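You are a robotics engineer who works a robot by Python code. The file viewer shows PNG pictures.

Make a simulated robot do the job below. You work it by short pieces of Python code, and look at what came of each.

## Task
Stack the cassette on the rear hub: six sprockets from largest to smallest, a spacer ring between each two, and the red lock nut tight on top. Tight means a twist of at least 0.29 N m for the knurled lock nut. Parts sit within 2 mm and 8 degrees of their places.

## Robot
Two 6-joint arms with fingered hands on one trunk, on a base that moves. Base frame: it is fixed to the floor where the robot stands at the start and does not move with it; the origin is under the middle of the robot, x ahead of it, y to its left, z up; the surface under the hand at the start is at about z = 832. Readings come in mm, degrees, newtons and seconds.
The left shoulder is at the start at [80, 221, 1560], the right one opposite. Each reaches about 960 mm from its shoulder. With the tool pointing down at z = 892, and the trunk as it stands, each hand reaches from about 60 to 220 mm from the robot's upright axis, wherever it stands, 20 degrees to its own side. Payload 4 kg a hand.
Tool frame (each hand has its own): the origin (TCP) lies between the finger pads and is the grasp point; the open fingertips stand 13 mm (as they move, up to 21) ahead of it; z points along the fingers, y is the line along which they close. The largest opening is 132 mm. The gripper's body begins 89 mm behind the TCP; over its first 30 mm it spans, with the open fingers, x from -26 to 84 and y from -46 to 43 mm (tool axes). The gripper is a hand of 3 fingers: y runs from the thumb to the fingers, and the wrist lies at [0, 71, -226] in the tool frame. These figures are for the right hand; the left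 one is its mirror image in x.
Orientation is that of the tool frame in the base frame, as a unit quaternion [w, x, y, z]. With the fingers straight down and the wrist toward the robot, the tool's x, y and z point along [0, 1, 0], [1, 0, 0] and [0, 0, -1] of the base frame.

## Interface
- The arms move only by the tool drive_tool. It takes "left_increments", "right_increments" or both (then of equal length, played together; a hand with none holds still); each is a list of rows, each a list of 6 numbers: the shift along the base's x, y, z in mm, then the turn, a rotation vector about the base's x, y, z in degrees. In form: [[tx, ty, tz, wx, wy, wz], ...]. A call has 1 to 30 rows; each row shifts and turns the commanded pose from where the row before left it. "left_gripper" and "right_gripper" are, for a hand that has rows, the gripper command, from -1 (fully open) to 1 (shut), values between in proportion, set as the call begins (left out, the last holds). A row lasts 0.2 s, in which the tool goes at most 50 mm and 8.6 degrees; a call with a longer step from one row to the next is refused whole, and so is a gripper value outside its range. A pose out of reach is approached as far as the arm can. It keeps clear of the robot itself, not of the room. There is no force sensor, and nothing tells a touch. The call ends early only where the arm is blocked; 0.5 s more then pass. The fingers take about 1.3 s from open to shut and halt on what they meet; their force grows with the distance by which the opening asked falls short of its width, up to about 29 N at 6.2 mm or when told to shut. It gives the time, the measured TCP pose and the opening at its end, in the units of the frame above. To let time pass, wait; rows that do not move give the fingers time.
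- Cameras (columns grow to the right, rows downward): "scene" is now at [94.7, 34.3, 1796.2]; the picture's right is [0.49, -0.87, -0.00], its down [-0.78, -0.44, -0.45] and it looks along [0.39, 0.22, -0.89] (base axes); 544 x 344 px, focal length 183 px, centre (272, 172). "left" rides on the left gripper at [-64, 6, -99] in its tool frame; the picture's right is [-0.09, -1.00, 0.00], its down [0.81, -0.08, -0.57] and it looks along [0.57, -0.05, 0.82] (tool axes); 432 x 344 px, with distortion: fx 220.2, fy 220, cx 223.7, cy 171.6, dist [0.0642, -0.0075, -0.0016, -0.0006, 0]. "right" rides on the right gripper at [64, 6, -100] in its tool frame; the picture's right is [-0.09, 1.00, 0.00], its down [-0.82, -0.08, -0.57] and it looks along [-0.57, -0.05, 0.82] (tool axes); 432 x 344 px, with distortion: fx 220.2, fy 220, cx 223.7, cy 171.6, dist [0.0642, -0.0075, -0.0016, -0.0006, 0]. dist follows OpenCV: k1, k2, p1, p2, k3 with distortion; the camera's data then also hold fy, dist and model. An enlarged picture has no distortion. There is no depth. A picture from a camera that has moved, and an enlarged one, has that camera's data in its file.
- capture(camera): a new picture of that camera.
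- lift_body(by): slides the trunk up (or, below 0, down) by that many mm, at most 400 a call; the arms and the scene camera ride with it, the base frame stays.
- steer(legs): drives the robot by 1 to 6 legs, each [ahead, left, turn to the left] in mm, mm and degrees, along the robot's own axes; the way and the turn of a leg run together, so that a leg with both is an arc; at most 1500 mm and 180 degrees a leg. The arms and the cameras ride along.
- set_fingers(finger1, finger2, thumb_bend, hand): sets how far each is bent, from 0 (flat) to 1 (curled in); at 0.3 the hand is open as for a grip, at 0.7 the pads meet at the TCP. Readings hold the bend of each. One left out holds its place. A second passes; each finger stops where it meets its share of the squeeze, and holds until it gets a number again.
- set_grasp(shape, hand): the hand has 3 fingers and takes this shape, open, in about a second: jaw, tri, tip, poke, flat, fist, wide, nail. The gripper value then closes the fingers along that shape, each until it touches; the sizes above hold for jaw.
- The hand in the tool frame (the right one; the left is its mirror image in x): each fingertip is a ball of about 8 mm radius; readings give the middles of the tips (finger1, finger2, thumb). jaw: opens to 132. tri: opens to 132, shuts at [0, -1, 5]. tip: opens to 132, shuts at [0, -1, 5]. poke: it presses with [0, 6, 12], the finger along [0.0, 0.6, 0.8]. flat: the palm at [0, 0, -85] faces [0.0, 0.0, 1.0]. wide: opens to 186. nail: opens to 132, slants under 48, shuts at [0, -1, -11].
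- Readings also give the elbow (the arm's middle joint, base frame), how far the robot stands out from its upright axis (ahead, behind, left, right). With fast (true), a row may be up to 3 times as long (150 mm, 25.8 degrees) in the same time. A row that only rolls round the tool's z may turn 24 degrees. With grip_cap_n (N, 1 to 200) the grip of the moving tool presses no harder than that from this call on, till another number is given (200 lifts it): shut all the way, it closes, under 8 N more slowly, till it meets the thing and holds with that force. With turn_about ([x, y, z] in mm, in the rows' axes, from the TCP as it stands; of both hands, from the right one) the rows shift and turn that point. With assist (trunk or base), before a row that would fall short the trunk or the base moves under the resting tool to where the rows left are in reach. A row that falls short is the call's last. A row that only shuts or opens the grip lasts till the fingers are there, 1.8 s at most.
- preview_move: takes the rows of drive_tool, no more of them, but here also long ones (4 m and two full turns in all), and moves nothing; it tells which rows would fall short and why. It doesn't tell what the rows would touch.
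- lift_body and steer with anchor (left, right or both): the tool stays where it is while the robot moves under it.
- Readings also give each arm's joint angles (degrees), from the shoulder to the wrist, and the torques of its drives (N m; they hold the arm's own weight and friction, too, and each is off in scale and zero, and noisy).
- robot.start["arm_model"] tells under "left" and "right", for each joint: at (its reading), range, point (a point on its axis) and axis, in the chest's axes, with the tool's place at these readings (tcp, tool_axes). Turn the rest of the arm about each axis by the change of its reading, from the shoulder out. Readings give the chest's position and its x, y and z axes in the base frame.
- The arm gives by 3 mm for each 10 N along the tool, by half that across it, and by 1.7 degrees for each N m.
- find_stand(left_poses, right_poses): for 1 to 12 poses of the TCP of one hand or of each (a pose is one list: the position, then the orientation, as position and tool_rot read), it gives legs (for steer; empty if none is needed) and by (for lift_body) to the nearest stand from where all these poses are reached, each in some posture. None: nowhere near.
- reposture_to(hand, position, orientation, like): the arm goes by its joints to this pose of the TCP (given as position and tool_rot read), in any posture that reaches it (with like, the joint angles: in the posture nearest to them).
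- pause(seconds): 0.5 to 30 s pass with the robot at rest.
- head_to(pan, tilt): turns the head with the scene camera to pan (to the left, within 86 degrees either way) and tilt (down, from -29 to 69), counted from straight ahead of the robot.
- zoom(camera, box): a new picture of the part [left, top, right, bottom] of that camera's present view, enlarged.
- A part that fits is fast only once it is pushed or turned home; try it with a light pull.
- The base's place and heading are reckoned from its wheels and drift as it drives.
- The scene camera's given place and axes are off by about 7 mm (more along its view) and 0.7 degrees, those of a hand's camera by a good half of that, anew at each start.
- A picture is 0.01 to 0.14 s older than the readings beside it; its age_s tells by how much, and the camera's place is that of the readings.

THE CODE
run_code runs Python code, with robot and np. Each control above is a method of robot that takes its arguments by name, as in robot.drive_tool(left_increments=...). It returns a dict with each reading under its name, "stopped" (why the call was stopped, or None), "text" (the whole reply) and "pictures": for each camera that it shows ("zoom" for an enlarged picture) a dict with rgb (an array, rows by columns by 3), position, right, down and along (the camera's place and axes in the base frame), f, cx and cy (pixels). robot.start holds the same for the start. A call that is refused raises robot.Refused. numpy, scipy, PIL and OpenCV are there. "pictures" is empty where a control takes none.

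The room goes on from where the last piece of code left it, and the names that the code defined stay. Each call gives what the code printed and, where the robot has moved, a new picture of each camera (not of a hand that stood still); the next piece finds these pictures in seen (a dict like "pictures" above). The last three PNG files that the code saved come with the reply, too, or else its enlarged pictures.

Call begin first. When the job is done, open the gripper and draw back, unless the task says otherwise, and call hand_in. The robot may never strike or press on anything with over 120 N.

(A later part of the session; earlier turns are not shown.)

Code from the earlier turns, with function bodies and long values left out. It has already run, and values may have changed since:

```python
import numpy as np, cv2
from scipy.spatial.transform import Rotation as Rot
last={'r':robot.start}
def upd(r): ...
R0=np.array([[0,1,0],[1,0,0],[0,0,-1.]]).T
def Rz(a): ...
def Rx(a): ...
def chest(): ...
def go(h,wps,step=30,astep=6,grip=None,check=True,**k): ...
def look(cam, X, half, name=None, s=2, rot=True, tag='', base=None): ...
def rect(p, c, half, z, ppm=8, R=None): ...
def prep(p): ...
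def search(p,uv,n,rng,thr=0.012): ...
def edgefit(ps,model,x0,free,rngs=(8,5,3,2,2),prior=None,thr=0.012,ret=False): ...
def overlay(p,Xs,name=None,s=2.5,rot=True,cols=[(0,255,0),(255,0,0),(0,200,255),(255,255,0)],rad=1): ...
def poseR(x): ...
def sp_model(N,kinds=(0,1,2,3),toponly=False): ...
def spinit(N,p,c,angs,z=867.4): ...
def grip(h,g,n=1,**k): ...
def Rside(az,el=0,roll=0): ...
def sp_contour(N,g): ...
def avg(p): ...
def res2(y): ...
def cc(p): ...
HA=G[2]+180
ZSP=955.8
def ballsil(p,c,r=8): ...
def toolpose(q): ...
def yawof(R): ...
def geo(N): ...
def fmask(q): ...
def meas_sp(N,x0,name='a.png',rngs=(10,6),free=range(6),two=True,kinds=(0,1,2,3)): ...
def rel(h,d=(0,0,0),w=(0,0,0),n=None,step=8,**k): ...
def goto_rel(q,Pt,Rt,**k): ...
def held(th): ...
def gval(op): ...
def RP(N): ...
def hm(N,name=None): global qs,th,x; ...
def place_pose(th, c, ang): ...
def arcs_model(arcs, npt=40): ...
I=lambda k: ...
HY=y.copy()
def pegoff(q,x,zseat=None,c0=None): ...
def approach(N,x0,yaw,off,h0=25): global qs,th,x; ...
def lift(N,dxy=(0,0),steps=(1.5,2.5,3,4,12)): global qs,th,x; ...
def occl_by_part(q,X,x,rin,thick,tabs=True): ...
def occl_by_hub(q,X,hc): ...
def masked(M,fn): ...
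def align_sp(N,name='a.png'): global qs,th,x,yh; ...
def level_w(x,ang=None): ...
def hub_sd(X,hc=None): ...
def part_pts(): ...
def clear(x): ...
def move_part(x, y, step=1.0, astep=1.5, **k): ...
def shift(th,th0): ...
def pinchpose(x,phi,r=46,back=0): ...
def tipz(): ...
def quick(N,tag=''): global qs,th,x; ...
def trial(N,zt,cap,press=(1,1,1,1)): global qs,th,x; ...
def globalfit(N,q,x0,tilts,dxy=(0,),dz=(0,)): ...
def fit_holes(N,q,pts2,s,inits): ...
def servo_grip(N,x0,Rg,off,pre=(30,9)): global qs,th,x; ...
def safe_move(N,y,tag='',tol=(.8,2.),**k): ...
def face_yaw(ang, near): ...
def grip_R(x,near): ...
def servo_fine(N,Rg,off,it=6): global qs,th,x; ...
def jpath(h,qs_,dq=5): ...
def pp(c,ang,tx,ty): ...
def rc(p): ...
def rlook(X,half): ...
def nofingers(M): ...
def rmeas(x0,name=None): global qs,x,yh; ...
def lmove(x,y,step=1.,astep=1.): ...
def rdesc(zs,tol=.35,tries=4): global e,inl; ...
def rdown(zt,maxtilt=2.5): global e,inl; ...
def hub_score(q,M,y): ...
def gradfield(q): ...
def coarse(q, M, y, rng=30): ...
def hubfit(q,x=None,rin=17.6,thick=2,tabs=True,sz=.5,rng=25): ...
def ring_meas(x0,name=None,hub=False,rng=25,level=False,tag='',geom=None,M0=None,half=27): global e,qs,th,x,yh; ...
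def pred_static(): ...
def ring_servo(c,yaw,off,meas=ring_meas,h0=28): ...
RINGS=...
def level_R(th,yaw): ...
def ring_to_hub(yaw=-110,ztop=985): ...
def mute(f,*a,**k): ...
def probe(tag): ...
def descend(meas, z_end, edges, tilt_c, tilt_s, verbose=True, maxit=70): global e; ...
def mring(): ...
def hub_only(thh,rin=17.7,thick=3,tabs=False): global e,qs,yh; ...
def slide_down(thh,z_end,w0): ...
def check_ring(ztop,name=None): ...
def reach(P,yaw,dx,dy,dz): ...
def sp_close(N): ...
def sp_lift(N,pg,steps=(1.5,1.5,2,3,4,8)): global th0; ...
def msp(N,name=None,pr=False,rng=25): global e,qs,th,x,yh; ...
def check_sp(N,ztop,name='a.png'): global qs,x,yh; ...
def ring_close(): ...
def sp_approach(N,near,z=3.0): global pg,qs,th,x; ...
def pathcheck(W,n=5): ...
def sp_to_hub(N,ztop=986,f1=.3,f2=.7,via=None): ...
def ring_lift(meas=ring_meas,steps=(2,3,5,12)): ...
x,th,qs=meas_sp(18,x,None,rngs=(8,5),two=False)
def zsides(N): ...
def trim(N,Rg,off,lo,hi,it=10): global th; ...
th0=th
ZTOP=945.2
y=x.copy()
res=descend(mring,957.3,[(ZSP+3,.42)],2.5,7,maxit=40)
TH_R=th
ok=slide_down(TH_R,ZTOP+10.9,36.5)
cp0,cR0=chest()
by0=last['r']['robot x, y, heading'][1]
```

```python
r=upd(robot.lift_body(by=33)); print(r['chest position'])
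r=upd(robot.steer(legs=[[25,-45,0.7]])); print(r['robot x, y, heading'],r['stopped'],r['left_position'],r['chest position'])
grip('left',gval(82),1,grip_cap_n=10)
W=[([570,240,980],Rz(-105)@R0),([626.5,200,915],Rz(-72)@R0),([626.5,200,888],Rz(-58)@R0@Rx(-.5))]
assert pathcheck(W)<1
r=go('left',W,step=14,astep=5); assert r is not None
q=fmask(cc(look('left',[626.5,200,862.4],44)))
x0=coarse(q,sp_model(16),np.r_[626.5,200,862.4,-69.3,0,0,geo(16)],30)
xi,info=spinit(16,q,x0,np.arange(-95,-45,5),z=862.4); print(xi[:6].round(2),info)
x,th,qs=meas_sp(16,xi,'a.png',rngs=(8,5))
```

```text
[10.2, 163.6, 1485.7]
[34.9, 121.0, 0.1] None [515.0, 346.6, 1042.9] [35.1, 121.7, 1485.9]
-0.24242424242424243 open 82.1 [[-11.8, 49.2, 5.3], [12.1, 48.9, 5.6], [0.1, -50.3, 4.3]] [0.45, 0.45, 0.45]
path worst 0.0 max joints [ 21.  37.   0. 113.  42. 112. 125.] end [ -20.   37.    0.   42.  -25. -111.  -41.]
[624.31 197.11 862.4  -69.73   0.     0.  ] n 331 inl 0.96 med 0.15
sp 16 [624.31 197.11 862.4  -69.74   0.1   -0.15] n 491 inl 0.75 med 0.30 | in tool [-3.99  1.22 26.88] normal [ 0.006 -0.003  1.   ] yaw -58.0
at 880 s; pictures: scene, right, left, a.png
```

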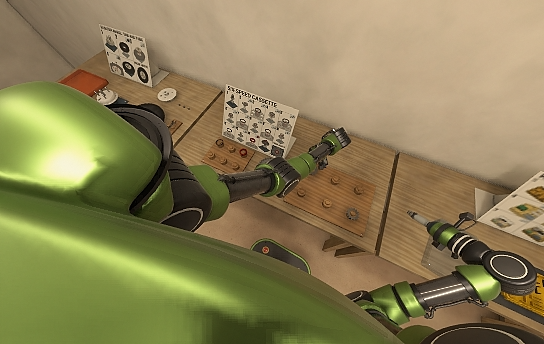

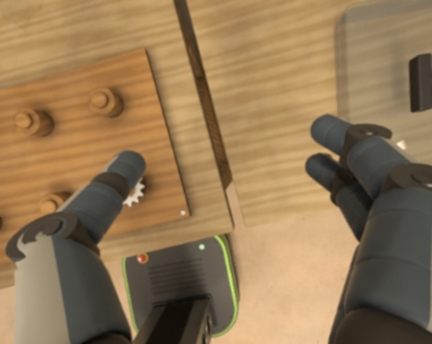

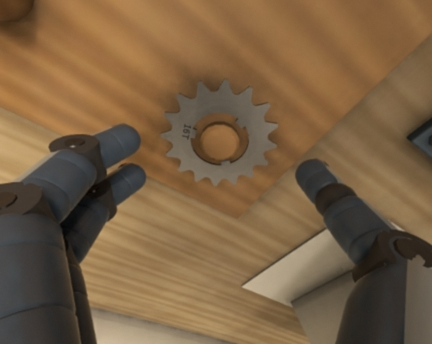

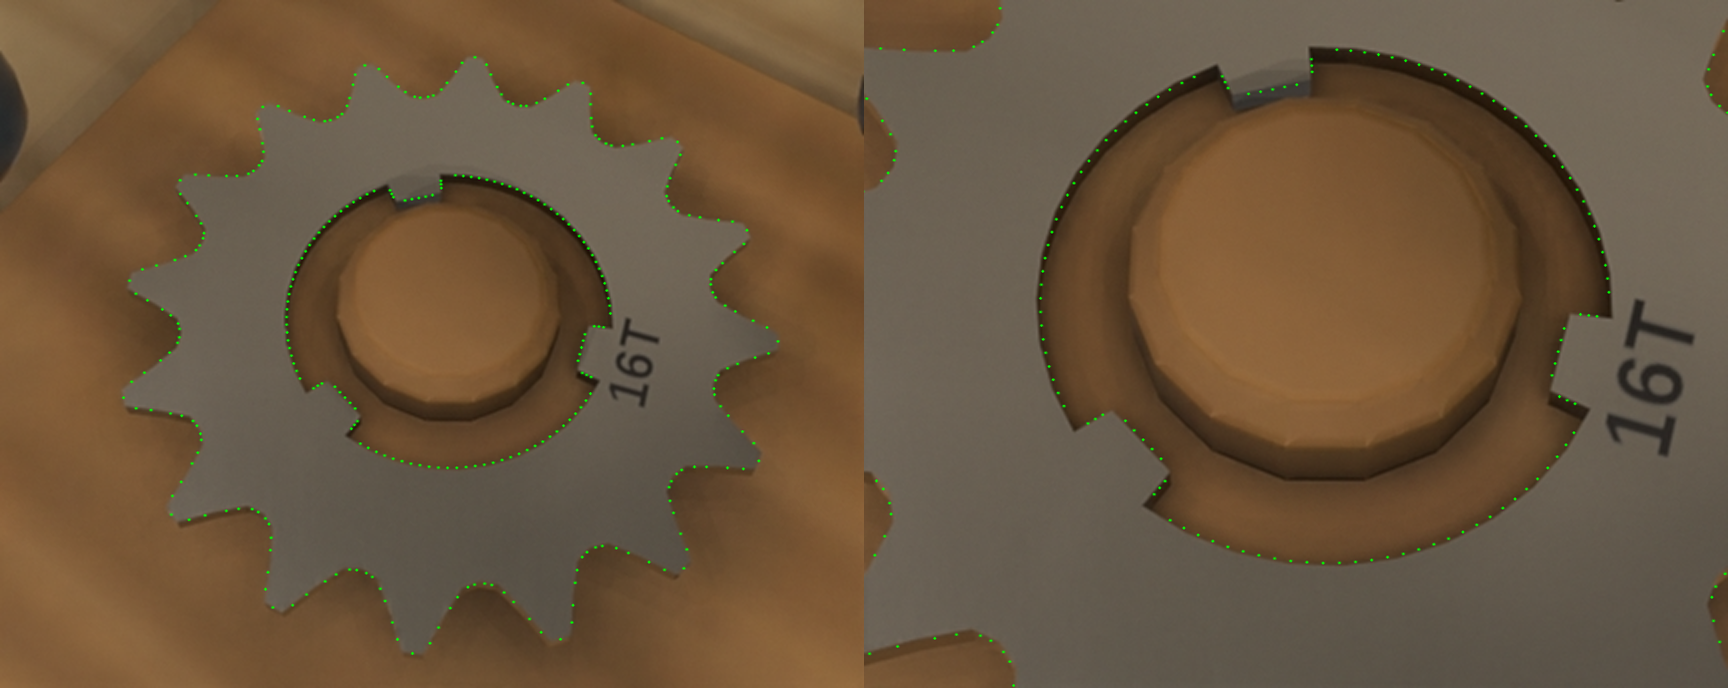

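```python
_geo0=geo; GEO={}
def geo(N): return GEO[N].copy() if N in GEO else _geo0(N)
def refit(N):
    y,info=edgefit(qs,sp_model(N),x,[0,1,3,4,5]+list(range(12,19)),(3,2,2)); print(y[:6].round(2),y[12:].round(2),info); GEO[N]=y[6:].copy()
refit(16)
x,th,qs=meas_sp(16,x,None,rngs=(5,))
Rg=grip_R(x,-55); off=np.array([.3,.5,3.3])
goto_rel(qs[0],x[:3]-Rg@off+[0,0,10],Rg,step=5)
x,th,qs=meas_sp(16,x,None,rngs=(12,6),two=False)
Rg=grip_R(x,-55); print(servo_fine(16,Rg,off,3)); ok=trim(16,Rg,off,2.7,3.1); print(ok)
x,th,qs=meas_sp(16,x,'a.png'); pg=pegoff(qs[1],x); print(last['r']['left_joint angles'])
```

```text
[624.28 197.11 862.4  -69.73   0.3   -0.34] [-3.58 -3.09 -0.32  2.94  0.15  0.3   0.43] n 490 inl 0.81 med 0.27
sp 16 [624.15 196.99 862.75 -69.73   0.12  -0.1 ] n 494 inl 0.87 med 0.23 | in tool [-4.19  1.24 26.53] normal [ 0.006 -0.004  1.   ] yaw -58.0
yaw -54.7
 move [ -3.48  -3.12 -13.22] [-0.07 -0.43  3.29]
sp 16 [624.88 196.71 861.92 -69.72  -0.01  -0.05] n 331 inl 1.00 med 0.11 | in tool [-0.54  0.45 13.29] normal [-0.002 -0.013  1.   ] yaw -54.5
yaw -54.7
servo      z 862.8 | finger side 1.85 thumb side 1.13 roll -0.1 | xy [ 0.55 -0.23] open 82.4 inl 1.00
servo      z 862.4 | finger side 3.75 thumb side 3.23 roll 0.2 | xy [0.74 0.76] open 82.4 inl 1.00
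True
trim       z 862.6 | finger side 2.93 thumb side 2.42 roll 0.2 | xy [1.01 0.57] open 82.4 inl 1.00
trim       z 862.7 | finger side 2.78 thumb side 2.27 roll 0.2 | xy [1.22 0.34] open 82.4 inl 0.99
trim       z 862.1 | finger side 3.69 thumb side 3.17 roll -0.1 | xy [ 0.47 -0.14] open 82.4 inl 1.00
trim       z 862.0 | finger side 3.89 thumb side 3.37 roll -0.2 | xy [ 0.47 -0.21] open 82.4 inl 1.00
trim       z 861.8 | finger side 3.71 thumb side 3.36 roll 0.2 | xy [0.9  0.45] open 82.4 inl 1.00
trim       z 862.5 | finger side 4.03 thumb side 3.28 roll 0.3 | xy [0.38 0.9 ] open 82.4 inl 1.00
trim       z 862.6 | finger side 4.01 thumb side 3.21 roll 0.3 | xy [0.19 1.02] open 82.4 inl 1.00
trim       z 862.4 | finger side 3.30 thumb side 2.50 roll -0.2 | xy [-0.07  0.18] open 82.4 inl 1.00
trim       z 862.4 | finger side 3.10 thumb side 2.33 roll -0.2 | xy [-0.33  0.13] open 82.4 inl 1.00
trim       z 862.3 | finger side 3.15 thumb side 2.50 roll 0.3 | xy [0.85 0.9 ] open 82.4 inl 1.00
False
sp 16 [624.24 197.23 862.41 -69.69   0.15  -0.14] n 508 inl 0.91 med 0.21 | in tool [0.81 0.89 2.76] normal [ 0.007 -0.01   1.   ] yaw -54.9
   peg [624.05 197.24 862.41] n 37 inl 0.70 med 0.53 part-peg [ 0.19 -0.01]
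[-20.0, 38.0, 0.0, 37.7, -22.4, -108.2, -36.0]
at 888 s; pictures: scene, left, a.png
```

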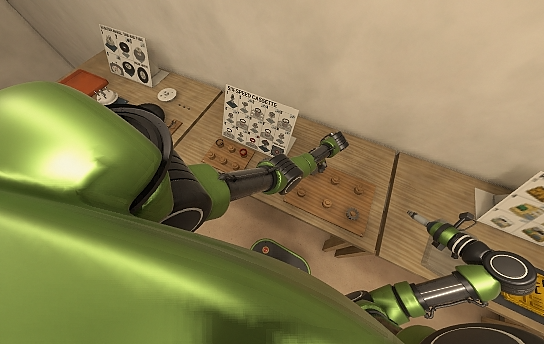

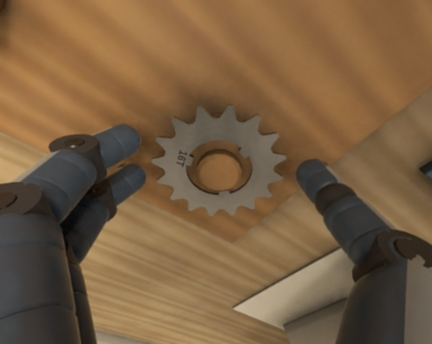

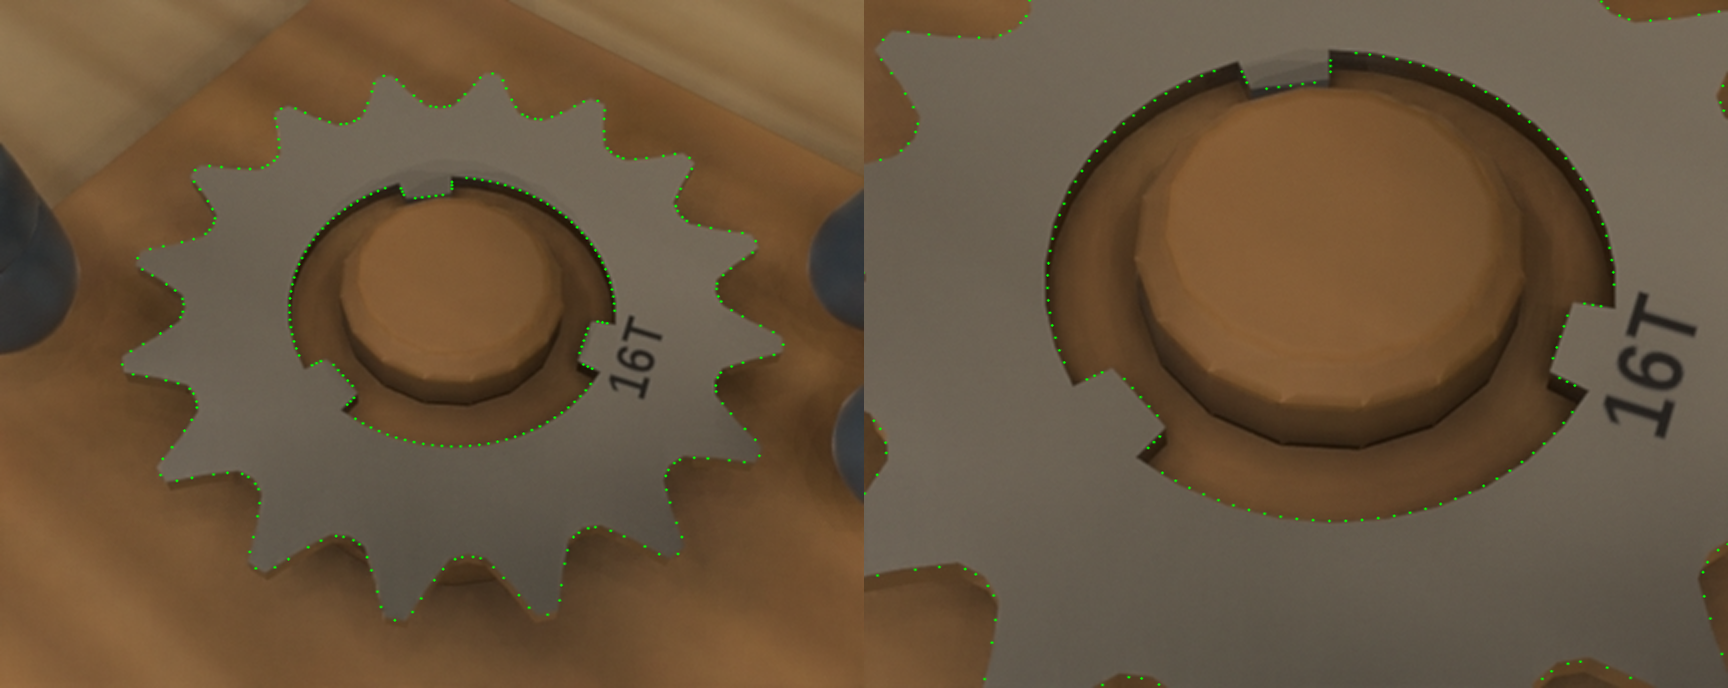

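```python
ok=trim(16,Rg,[.3,.5,3.25],2.68,3.3,12); print(ok)
if ok: inl=sp_close(16); hm(16,'a.png')
```

```text
trim       z 862.2 | finger side 4.20 thumb side 3.55 roll 0.4 | xy [0.44 1.48] open 82.4 inl 1.00
trim       z 862.7 | finger side 4.40 thumb side 3.88 roll -0.1 | xy [0.11 0.15] open 82.4 inl 1.00
trim       z 862.1 | finger side 3.61 thumb side 3.14 roll -0.1 | xy [0.77 0.34] open 82.4 inl 1.00
trim       z 862.1 | finger side 3.44 thumb side 2.97 roll -0.1 | xy [0.87 0.12] open 82.4 inl 1.00
trim       z 862.1 | finger side 3.50 thumb side 3.03 roll -0.1 | xy [0.3  0.58] open 82.4 inl 1.00
trim       z 861.4 | finger side 3.86 thumb side 2.92 roll -0.0 | xy [0.22 0.96] open 82.4 inl 1.00
True
-0.046940187464155514 open 67.8 [[-12.1, 41.7, 4.7], [12.4, 42.3, 4.9], [0.1, -44.1, 4.6]] [0.49, 0.49, 0.48]
pre        z 861.5 | finger side 3.94 thumb side 3.01 roll -0.0 | xy [0.28 0.93] open 68.9 inl 1.00
0.13487799435402636 open 61.0 [[-11.9, 38.3, 4.4], [11.5, 39.0, 5.3], [0.1, -39.4, 3.7]] [0.51, 0.51, 0.51]
closed     z 861.7 | finger side 3.91 thumb side 2.34 roll -0.1 | xy [0.39 0.32] open 61.0 inl 1.00
sp 16 [624.36 197.85 861.74 -69.5    0.51   0.3 ] n 478 inl 0.91 med 0.23 | in tool [0.34 0.32 3.04] normal [-0.001 -0.024  1.   ] yaw -55.2
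   open 61.0 [[-11.9, 38.3, 4.4], [11.5, 39.0, 5.3], [0.1, -39.4, 3.7]]
at 895 s; pictures: scene, left, a.png
```

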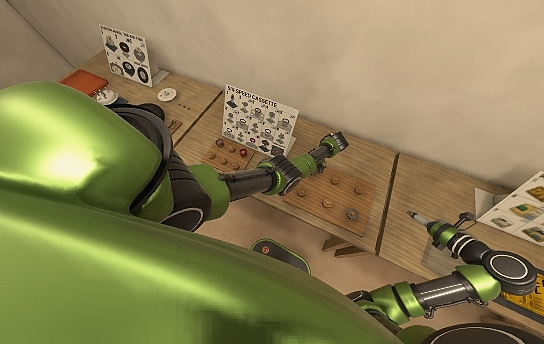

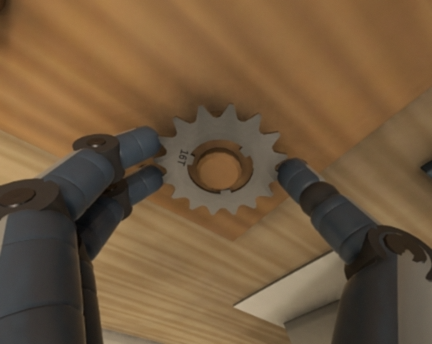

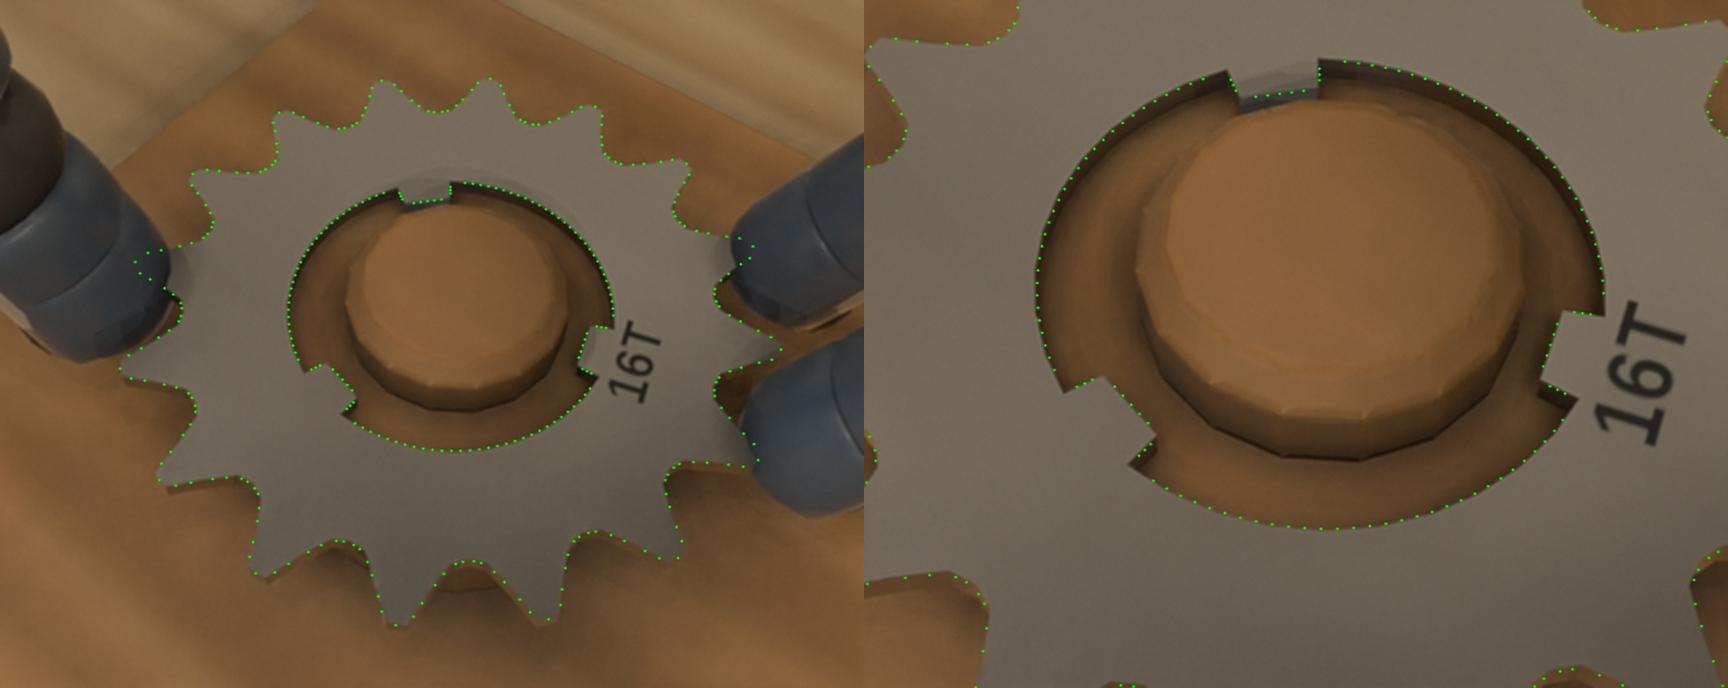

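```python
ok=sp_lift(16,pg,(1.5,1.5))
upd(robot.drive_tool(left_increments=[[0,0,0,0,0,0]]*15)); quick(16,'hold'); ok=ok and shift(th,th0)[0]<.4
if ok and sp_lift(16,pg,(2,3,4,8)):
    HY[:2]=[492.5,384.5]; HC=HY[:2].copy()
    inl=sp_to_hub(16,ztop=984,f1=.25,f2=.7); print(np.round(shift(th,th0),2),x[:6].round(2))
    q=cc(look('left',HY[:3],40,'a.png'))
```

```text
lift       z 863.6 | finger side 3.90 thumb side 2.34 roll -0.1 | xy [0.41 0.32] open 61.0 inl 1.00
lift       z 864.8 | finger side 3.89 thumb side 2.33 roll -0.1 | xy [0.41 0.32] open 61.0 inl 1.00
hold       z 864.8 | finger side 3.91 thumb side 2.35 roll -0.1 | xy [0.41 0.33] open 61.0 inl 1.00
lift       z 867.1 | finger side 3.89 thumb side 2.34 roll -0.1 | xy [0.41 0.31] open 61.0 inl 1.00
lift       z 870.2 | finger side 3.90 thumb side 2.34 roll -0.1 | xy [0.42 0.33] open 61.0 inl 0.99
lift       z 875.0 | finger side 3.91 thumb side 2.33 roll -0.1 | xy [0.4  0.33] open 61.0 inl 1.00
lift       z 883.2 | finger side 3.93 thumb side 2.35 roll -0.1 | xy [0.43 0.31] open 61.0 inl 1.00
path worst 0.0 max joints [ 22.  35.   0. 122.  40. 112. 168.] end [   5.   -7.    0.  121.   -8.  -76. -168.]
at hub     z 983.9 | finger side 3.87 thumb side 2.35 roll -0.2 | xy [0.43 0.32] open 61.2 inl 0.87
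[0.03 0.12] [ 491.34  384.14  983.92 -176.1     0.53    0.54]
at 913 s; pictures: scene, left, a.png
```

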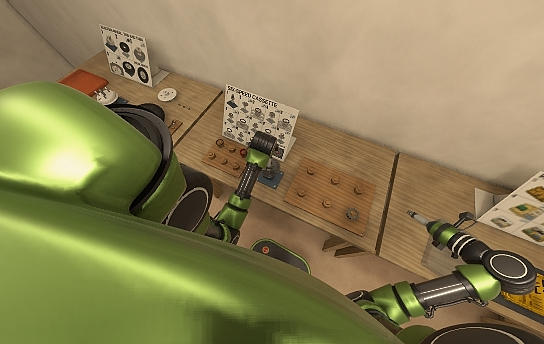

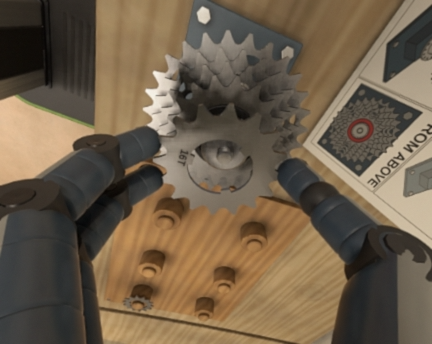

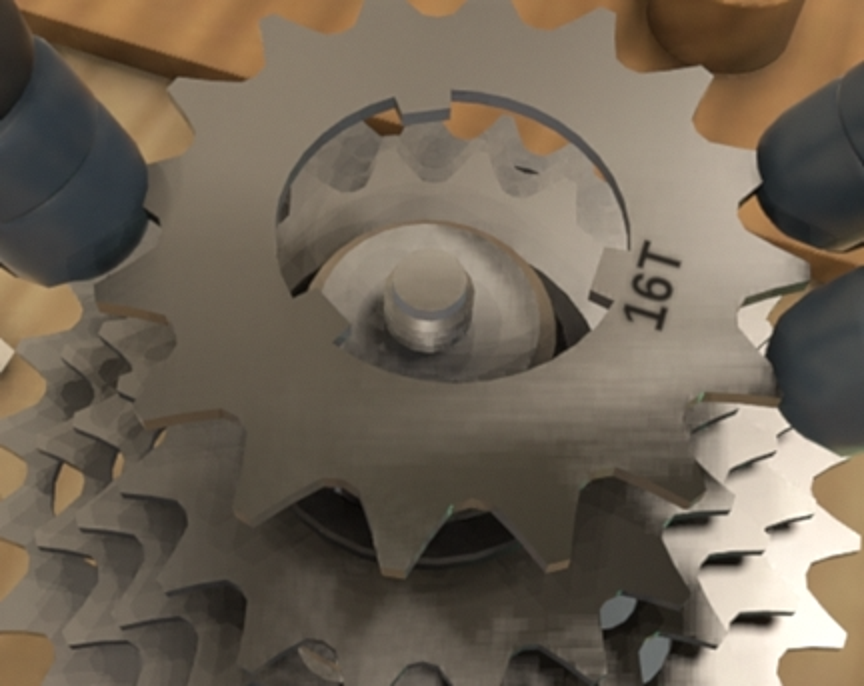

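```python
print(safe_move(16,np.r_[HY[:2]+[.7,0],976,HA,0,0],'down',step=3)); print(msp(16,'a.png',rng=35))
```

```text
down       z 976.4 | finger side 3.91 thumb side 2.37 roll -0.2 | xy [0.43 0.35] open 61.2 inl 0.92
True
off [ 0.26 -1.04] top z 976.16 ang -0.14 tilt [-0.11 -0.31] | tool [0.4  0.35 3.1 ] open 61.2 | n 474 inl 0.79 med 0.35 | hub [0.49 0.14 0.3 ] n 118 inl 0.98 med 0.09
0.79
at 914 s; pictures: scene, left, a.png
```

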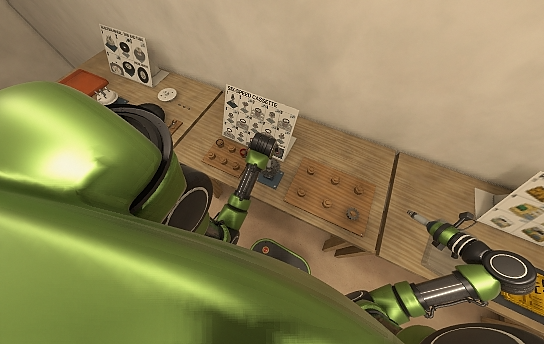

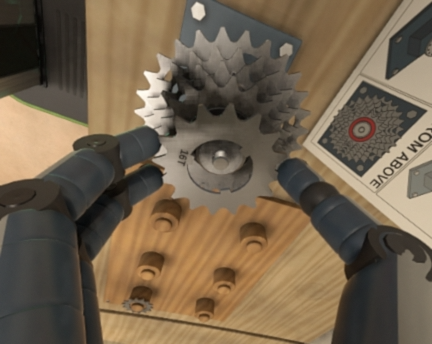

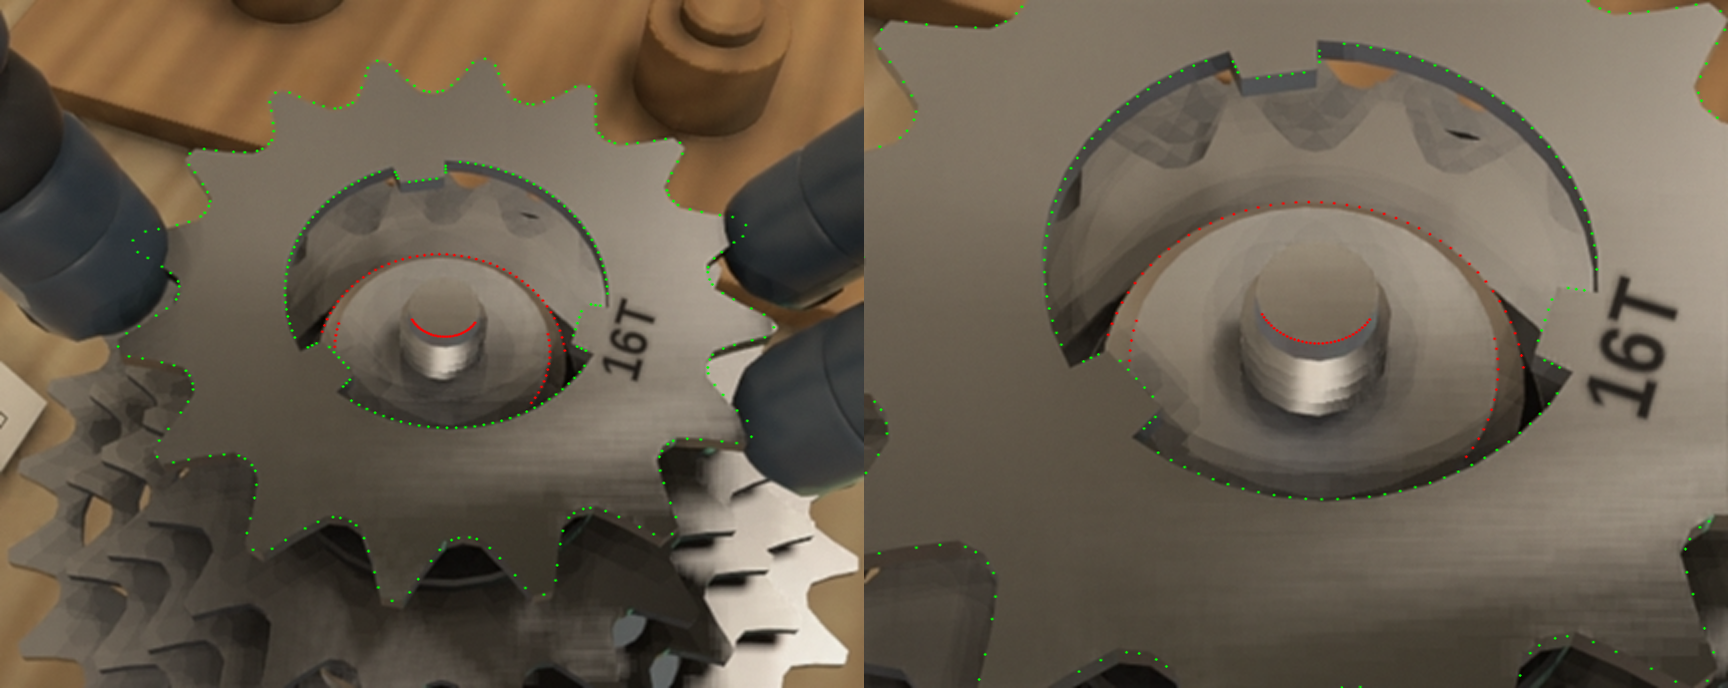

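```python
HY[:2]=yh[:2]; HC=HY[:2].copy()
res=descend(lambda:msp(16)+.07,955.8,[(965.1,.4),(957.8,.5)],1.0,2.8,maxit=55); print(res)
msp(16,'a.png')
```

```text
0 off  0.25 -1.05 z 976.16 | hand shift 0.00 tilt 0.0 | inl 0.86 open 61.2
 1 off -0.22 -0.40 z 973.06 | hand shift 0.09 tilt 0.2 | inl 0.87 open 61.2
 2 off  0.55  0.48 z 968.36 | hand shift 0.13 tilt 0.0 | inl 0.95 open 61.2
 3 off  1.15  0.61 z 967.13 | hand shift 0.04 tilt 0.1 | inl 0.89 open 61.2
 4 off  0.96  0.05 z 966.65 | hand shift 0.12 tilt 0.0 | inl 0.92 open 61.2
 5 off -0.40 -0.13 z 967.21 | hand shift 0.08 tilt 0.1 | inl 0.90 open 61.2
 6 off -0.33 -0.44 z 966.15 | hand shift 0.06 tilt 0.1 | inl 0.89 open 61.2
 7 off  0.15  0.08 z 965.50 | hand shift 0.12 tilt 0.3 | inl 0.92 open 61.2
 8 off  0.36  0.39 z 965.85 | hand shift 0.04 tilt 0.1 | inl 0.90 open 61.2
 9 off  0.64 -0.27 z 965.35 | hand shift 0.06 tilt 0.1 | inl 0.94 open 61.2
10 off -0.55 -0.63 z 966.53 | hand shift 0.03 tilt 0.2 | inl 0.92 open 61.2
11 off -0.40 -0.39 z 966.19 | hand shift 0.05 tilt 0.1 | inl 0.93 open 61.2
12 off -0.13 -0.19 z 965.81 | hand shift 0.12 tilt 0.1 | inl 0.90 open 61.2
13 off -0.35 -0.04 z 965.45 | hand shift 0.06 tilt 0.1 | inl 0.90 open 61.2
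14 off -0.43 -0.04 z 965.23 | hand shift 0.14 tilt 0.1 | inl 0.94 open 61.2
15 off -0.49  0.07 z 965.26 | hand shift 0.04 tilt 0.1 | inl 0.92 open 61.2
16 off  0.22 -0.05 z 965.68 | hand shift 0.07 tilt 0.2 | inl 0.90 open 61.2
17 off  0.67  0.11 z 965.30 | hand shift 0.05 tilt 0.2 | inl 0.88 open 61.2
18 off  0.84  0.16 z 965.00 | hand shift 0.12 tilt 0.2 | inl 0.94 open 61.2
19 off -0.23  0.17 z 965.68 | hand shift 0.06 tilt 0.1 | inl 0.89 open 61.2
20 off -0.49 -0.06 z 965.69 | hand shift 0.05 tilt 0.1 | inl 0.91 open 61.2
21 off -0.47 -0.05 z 965.62 | hand shift 0.05 tilt 0.1 | inl 0.91 open 61.2
22 off  0.40 -0.35 z 965.91 | hand shift 0.08 tilt 0.1 | inl 0.95 open 61.2
23 off -0.22 -0.10 z 966.31 | hand shift 0.10 tilt 0.1 | inl 0.92 open 61.2
24 off -0.20 -0.07 z 966.25 | hand shift 0.08 tilt 0.1 | inl 0.91 open 61.2
25 off -0.45 -0.57 z 965.13 | hand shift 0.10 tilt 0.1 | inl 0.91 open 61.2
26 off -0.35 -0.64 z 965.07 | hand shift 0.08 tilt 0.1 | inl 0.91 open 61.2
27 off -0.18  0.07 z 965.04 | hand shift 0.05 tilt 0.1 | inl 0.90 open 61.2
28 off -0.30  0.03 z 964.77 | hand shift 0.11 tilt 0.1 | inl 0.94 open 61.2
29 off  0.29 -0.06 z 964.26 | hand shift 0.03 tilt 0.1 | inl 0.93 open 61.2
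30 off  0.66  0.75 z 960.74 | hand shift 0.17 tilt 0.4 | inl 0.95 open 61.2
31 off  0.66  0.80 z 960.39 | hand shift 0.14 tilt 0.3 | inl 0.94 open 61.2
32 off  0.66  0.73 z 960.10 | hand shift 0.18 tilt 0.5 | inl 0.92 open 61.2
33 off  0.69  0.21 z 959.59 | hand shift 0.11 tilt 0.4 | inl 0.95 open 61.2
34 off  0.49 -1.22 z 959.33 | hand shift 0.09 tilt 1.3 | inl 0.90 open 61.2
35 off -0.36 -0.58 z 960.20 | hand shift 0.14 tilt 0.2 | inl 0.93 open 61.2
36 off -0.45  0.18 z 959.70 | hand shift 0.28 tilt 0.4 | inl 0.93 open 61.2
37 off -0.52  0.14 z 959.54 | hand shift 0.35 tilt 0.4 | inl 0.92 open 60.9
38 off -0.55  0.08 z 959.14 | hand shift 0.37 tilt 1.5 | inl 0.91 open 60.9
39 off -0.22  0.32 z 959.12 | hand shift 0.33 tilt 1.7 | inl 0.91 open 60.9
40 off  0.12  0.39 z 959.53 | hand shift 0.23 tilt 0.2 | inl 0.91 open 60.9
41 off -0.01  0.18 z 959.26 | hand shift 0.23 tilt 0.1 | inl 0.91 open 60.7
42 off -0.02 -0.37 z 958.53 | hand shift 0.25 tilt 0.1 | inl 0.91 open 61.0
43 off  0.52 -0.62 z 957.85 | hand shift 0.28 tilt 0.2 | inl 0.94 open 61.0
44 off  0.46 -0.06 z 957.77 | hand shift 0.28 tilt 0.1 | inl 0.92 open 61.0
45 off  0.41  0.14 z 957.30 | hand shift 0.29 tilt 0.0 | inl 0.92 open 61.0
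46 off -0.68 -0.15 z 956.69 | hand shift 0.23 tilt 0.1 | inl 0.95 open 61.0
47 off -0.34  0.06 z 955.58 | hand shift 0.36 tilt 0.3 | inl 0.95 open 61.0
done
off [-0.34  0.06] top z 955.58 ang -0.09 tilt [-0.33 -0.48] | tool [0.72 0.26 3.22] open 61.0 | n 330 inl 0.88 med 0.19 | hub [ 0.63 -0.35 -0.22] n 191 inl 0.92 med 0.19
at 938 s; pictures: scene, left, a.png
```

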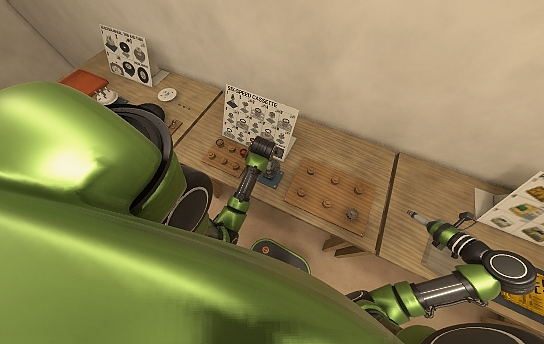

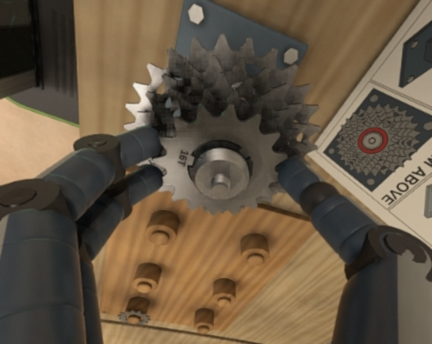

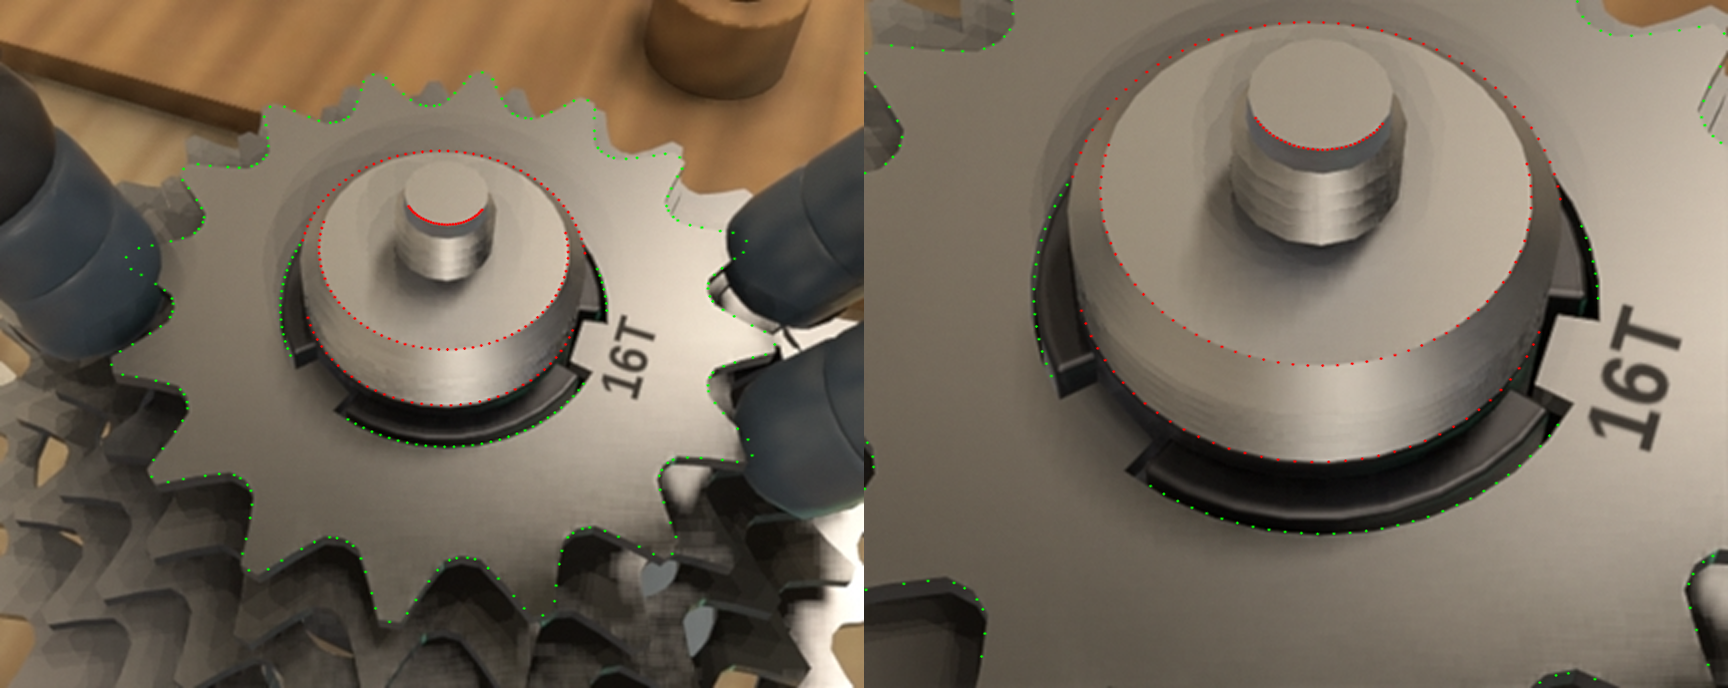

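```python
grip('left',gval(2*RP(16)+14),2); upd(robot.pause(seconds=.6))
rel('left',[0,0,20],step=5)
check_sp(16,950.2)
```

```text
-0.1984553389793069 open 79.0 [[-11.6, 46.5, 5.1], [12.0, 48.1, 4.9], [0.1, -48.3, 4.4]] [0.46, 0.46, 0.46]
sp 16 off [ 0.12 -0.16] top 950.45 (abs 950.43) ang 0.7 tilt [-0.01 -0.11] n 463 inl 0.94 med 0.15 | hub [ 0.9   0.27 -0.02] n 181 inl 0.96 med 0.12
at 941 s; pictures: scene, left, a.png
```

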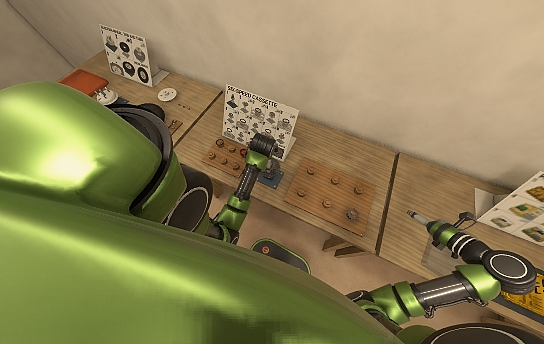

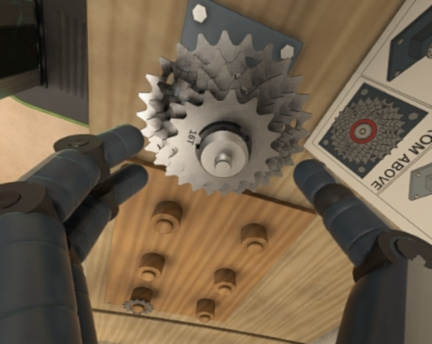

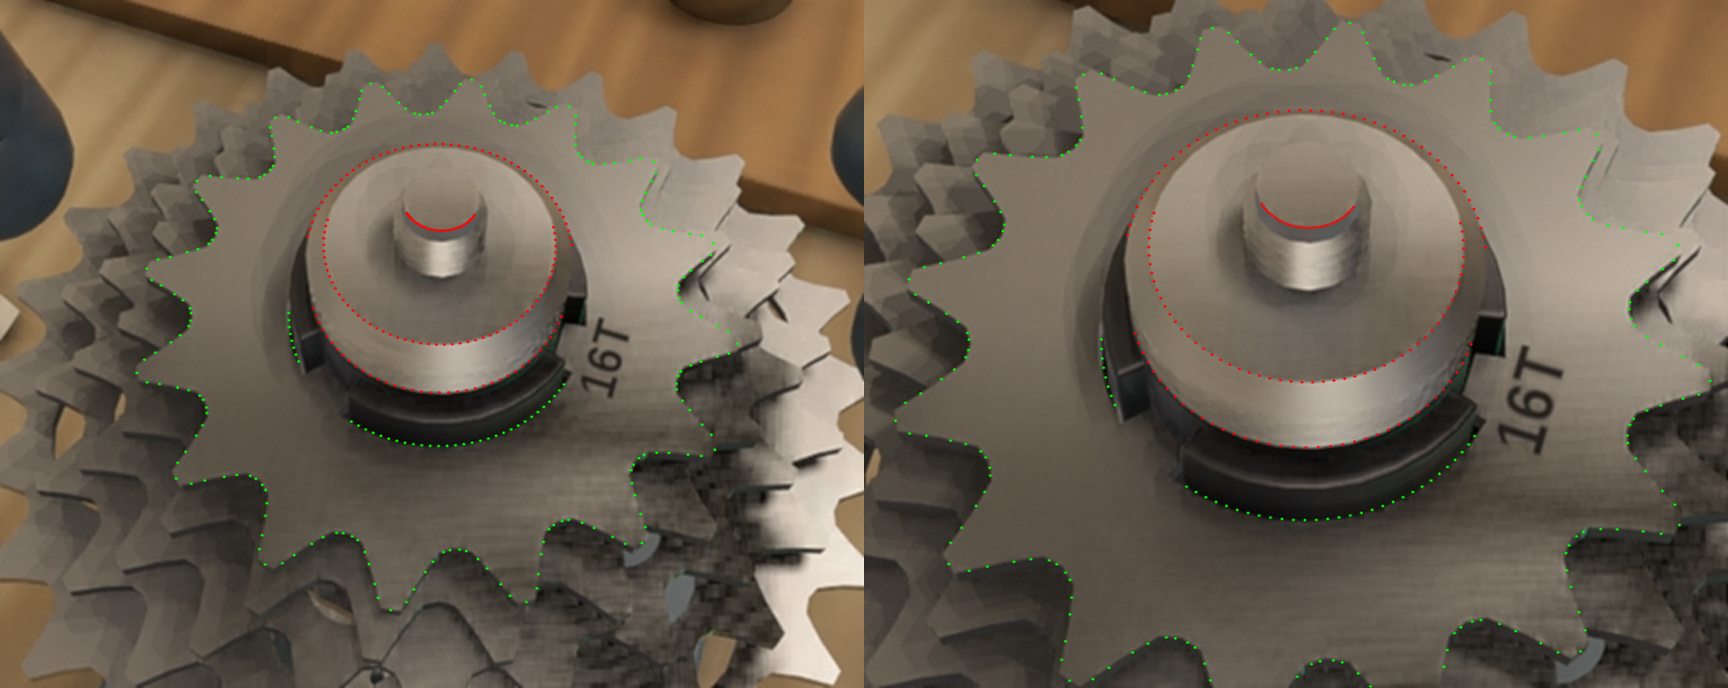

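```python
ZTOP=950.4; HY[:2]=yh[:2]; HC=HY[:2].copy()
rel('left',[0,0,28],step=10)
grip('left',gval(62),1,grip_cap_n=6)
W=[([480,520,1000],Rz(-120)@R0),([515,720,950],Rz(-85)@R0)]
assert pathcheck(W+[([528,738,890],Rz(-80)@R0),([528,738,866],Rz(-80)@R0)])<1
r=go('left',W,step=18,astep=5); assert r is not None
print(ring_servo(RINGS[4]+[0,-2.5,0],-80,[.3,1.3,3.4]))
ring_meas(x,'a.png',level=True)
```

```text
0.06060606060606055 open 61.6 [[-12.5, 38.7, 5.1], [12.5, 37.7, 4.8], [-0.9, -40.1, 3.7]] [0.51, 0.51, 0.51]
path worst 0.0 max joints [ 37.  28.   0. 123.  38.  84. 163.] end [  37.   28.    0.   55.  -38.  -67. -107.]
above   at [528.5  736.61 863.7 ] tilt [0. 0.] | tool [-2.48  0.86 28.82] [ 0.2 -0.2] open 61.9 n 219 inl 0.88 med 0.20
 move [ -2.89  -0.17 -17.41] [ 0.26 -0.16  0.22]
near    at [527.74 737.79 864.33] tilt [0. 0.] | tool [-0.53  0.22 11.25] [-0.2 -0.1] open 61.9 n 219 inl 0.87 med 0.22
servo   at [528.22 737.22 863.16] tilt [0. 0.] | tool [0.74 1.65 2.93] [-0.1 -0. ] open 61.9 n 220 inl 0.91 med 0.22
servo   at [528.99 736.95 863.37] tilt [0. 0.] | tool [-0.36  2.25  2.88] [0.2 0.3] open 61.9 n 219 inl 0.92 med 0.21
servo   at [527.67 737.33 864.48] tilt [0. 0.] | tool [1.07 1.68 2.65] [0.  0.2] open 61.9 n 219 inl 0.91 med 0.22
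servo   at [527.77 737.71 863.96] tilt [0. 0.] | tool [-0.04  0.83  3.81] [ 0.  -0.3] open 61.9 n 219 inl 0.90 med 0.20
servo   at [528.23 737.38 864.05] tilt [0. 0.] | tool [0.45 0.41 3.67] [-0.  -0.3] open 61.9 n 220 inl 0.87 med 0.21
True
        at [528.25 737.37 864.03] tilt [0. 0.] | tool [0.47 0.43 3.69] [-0.  -0.3] open 61.9 n 219 inl 0.91 med 0.18
at 956 s; pictures: scene, left, a.png
```

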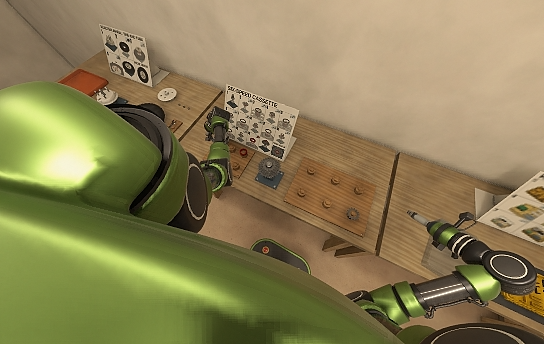

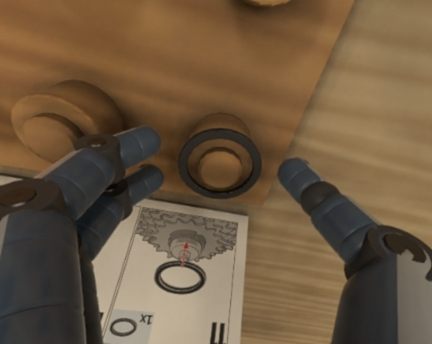

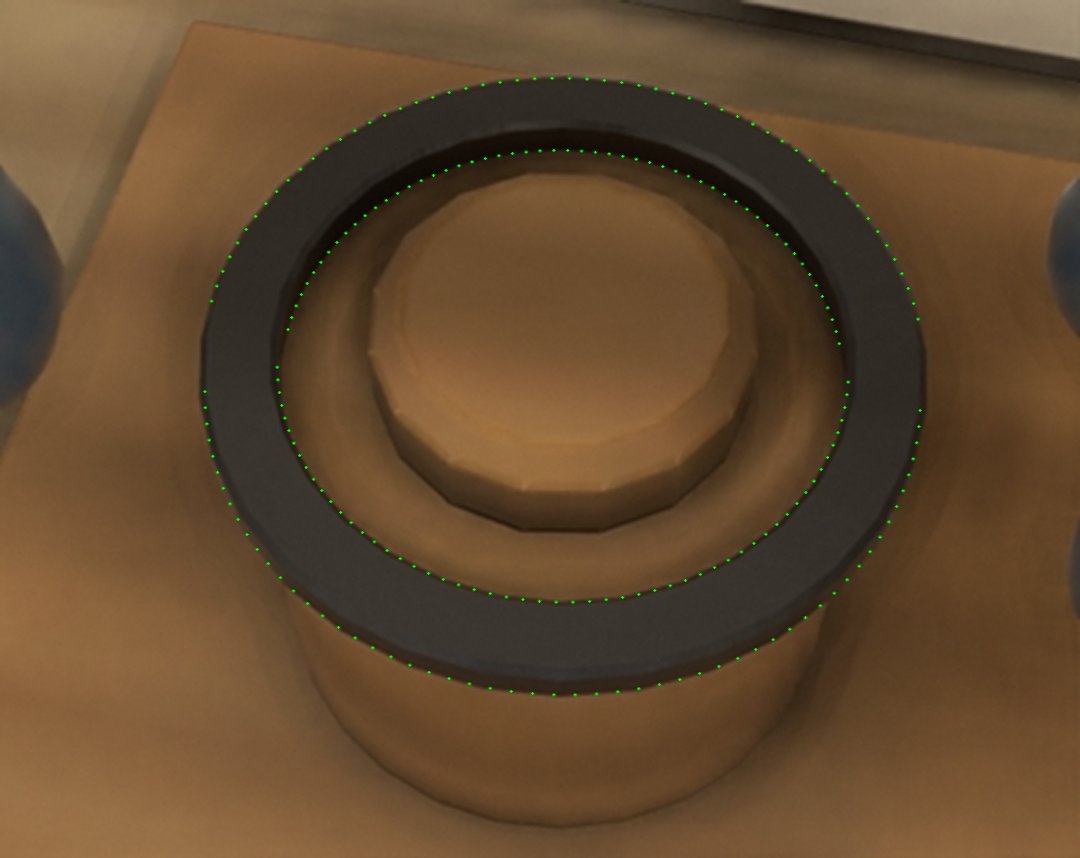

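```python
Rg=Rz(-80)@R0; off=np.array([.3,1.2,3.2])
for k in range(10):
    d=th[0]-off
    if abs(d[2])<.25 and np.abs(d[:2]).max()<.9: break
    P,R=toolpose(qs[0]); rel('left',(x[:3]-Rg@off-P)*.5,Rot.from_matrix(Rg@R.T).as_rotvec(degrees=True)*.5,step=2)
    assert ring_meas(x,level=True,tag='trim')>.7
if abs(th[0][2]-3.2)<.35 and ring_close()>.7:
    print(ring_lift(steps=(2,2))); upd(robot.pause(seconds=3)); ring_meas(held(th),'a.png',rng=15)
```

```text
trim    at [527.72 737.4  865.28] tilt [0. 0.] | tool [0.85 1.41 3.62] [0.2 0.1] open 61.9 n 220 inl 0.89 med 0.21
trim    at [527.81 737.31 865.3 ] tilt [0. 0.] | tool [0.73 1.19 3.54] [0.2 0.2] open 61.9 n 220 inl 0.90 med 0.20
trim    at [527.58 737.44 863.62] tilt [0. 0.] | tool [0.15 0.52 2.63] [-0.3 -0. ] open 61.9 n 219 inl 0.92 med 0.20
trim    at [527.63 737.37 863.69] tilt [0. 0.] | tool [0.18 0.65 2.51] [-0.4 -0.2] open 61.9 n 219 inl 0.92 med 0.22
trim    at [528.68 737.35 864.59] tilt [0. 0.] | tool [0.27 0.66 3.41] [0.2 0.1] open 61.9 n 219 inl 0.90 med 0.22
0.24242424242424243 open 50.4 [[-12.3, 33.4, 4.6], [12.3, 33.4, 5.2], [0.0, -33.4, 3.7]] [0.55, 0.55, 0.55]
0.43939393939393945 open 39.3 [[-11.2, 28.0, 5.5], [11.2, 27.9, 5.3], [-0.4, -27.1, 3.8]] [0.58, 0.58, 0.58]
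closed  at [528.46 735.98 863.7 ] tilt [1.2 0.5] | tool [0.38 1.68 3.26] [ 0.1 -1.1] open 39.2 n 192 inl 0.91 med 0.21
lift    at [528.4 736.  865.6] tilt [1.1 0.4] | tool [0.38 1.67 3.25] [ 0.2 -1. ] open 39.2 n 190 inl 0.90 med 0.23
lift    at [528.   736.69 866.75] tilt [1.  0.6] | tool [0.31 1.68 3.1 ] [-0.1 -1. ] open 39.2 n 189 inl 0.91 med 0.20
True
        at [527.99 736.68 866.8 ] tilt [1.1 0.6] | tool [0.31 1.69 3.09] [-0.1 -1.1] open 39.2 n 189 inl 0.90 med 0.21
at 967 s; pictures: scene, left, a.png
```

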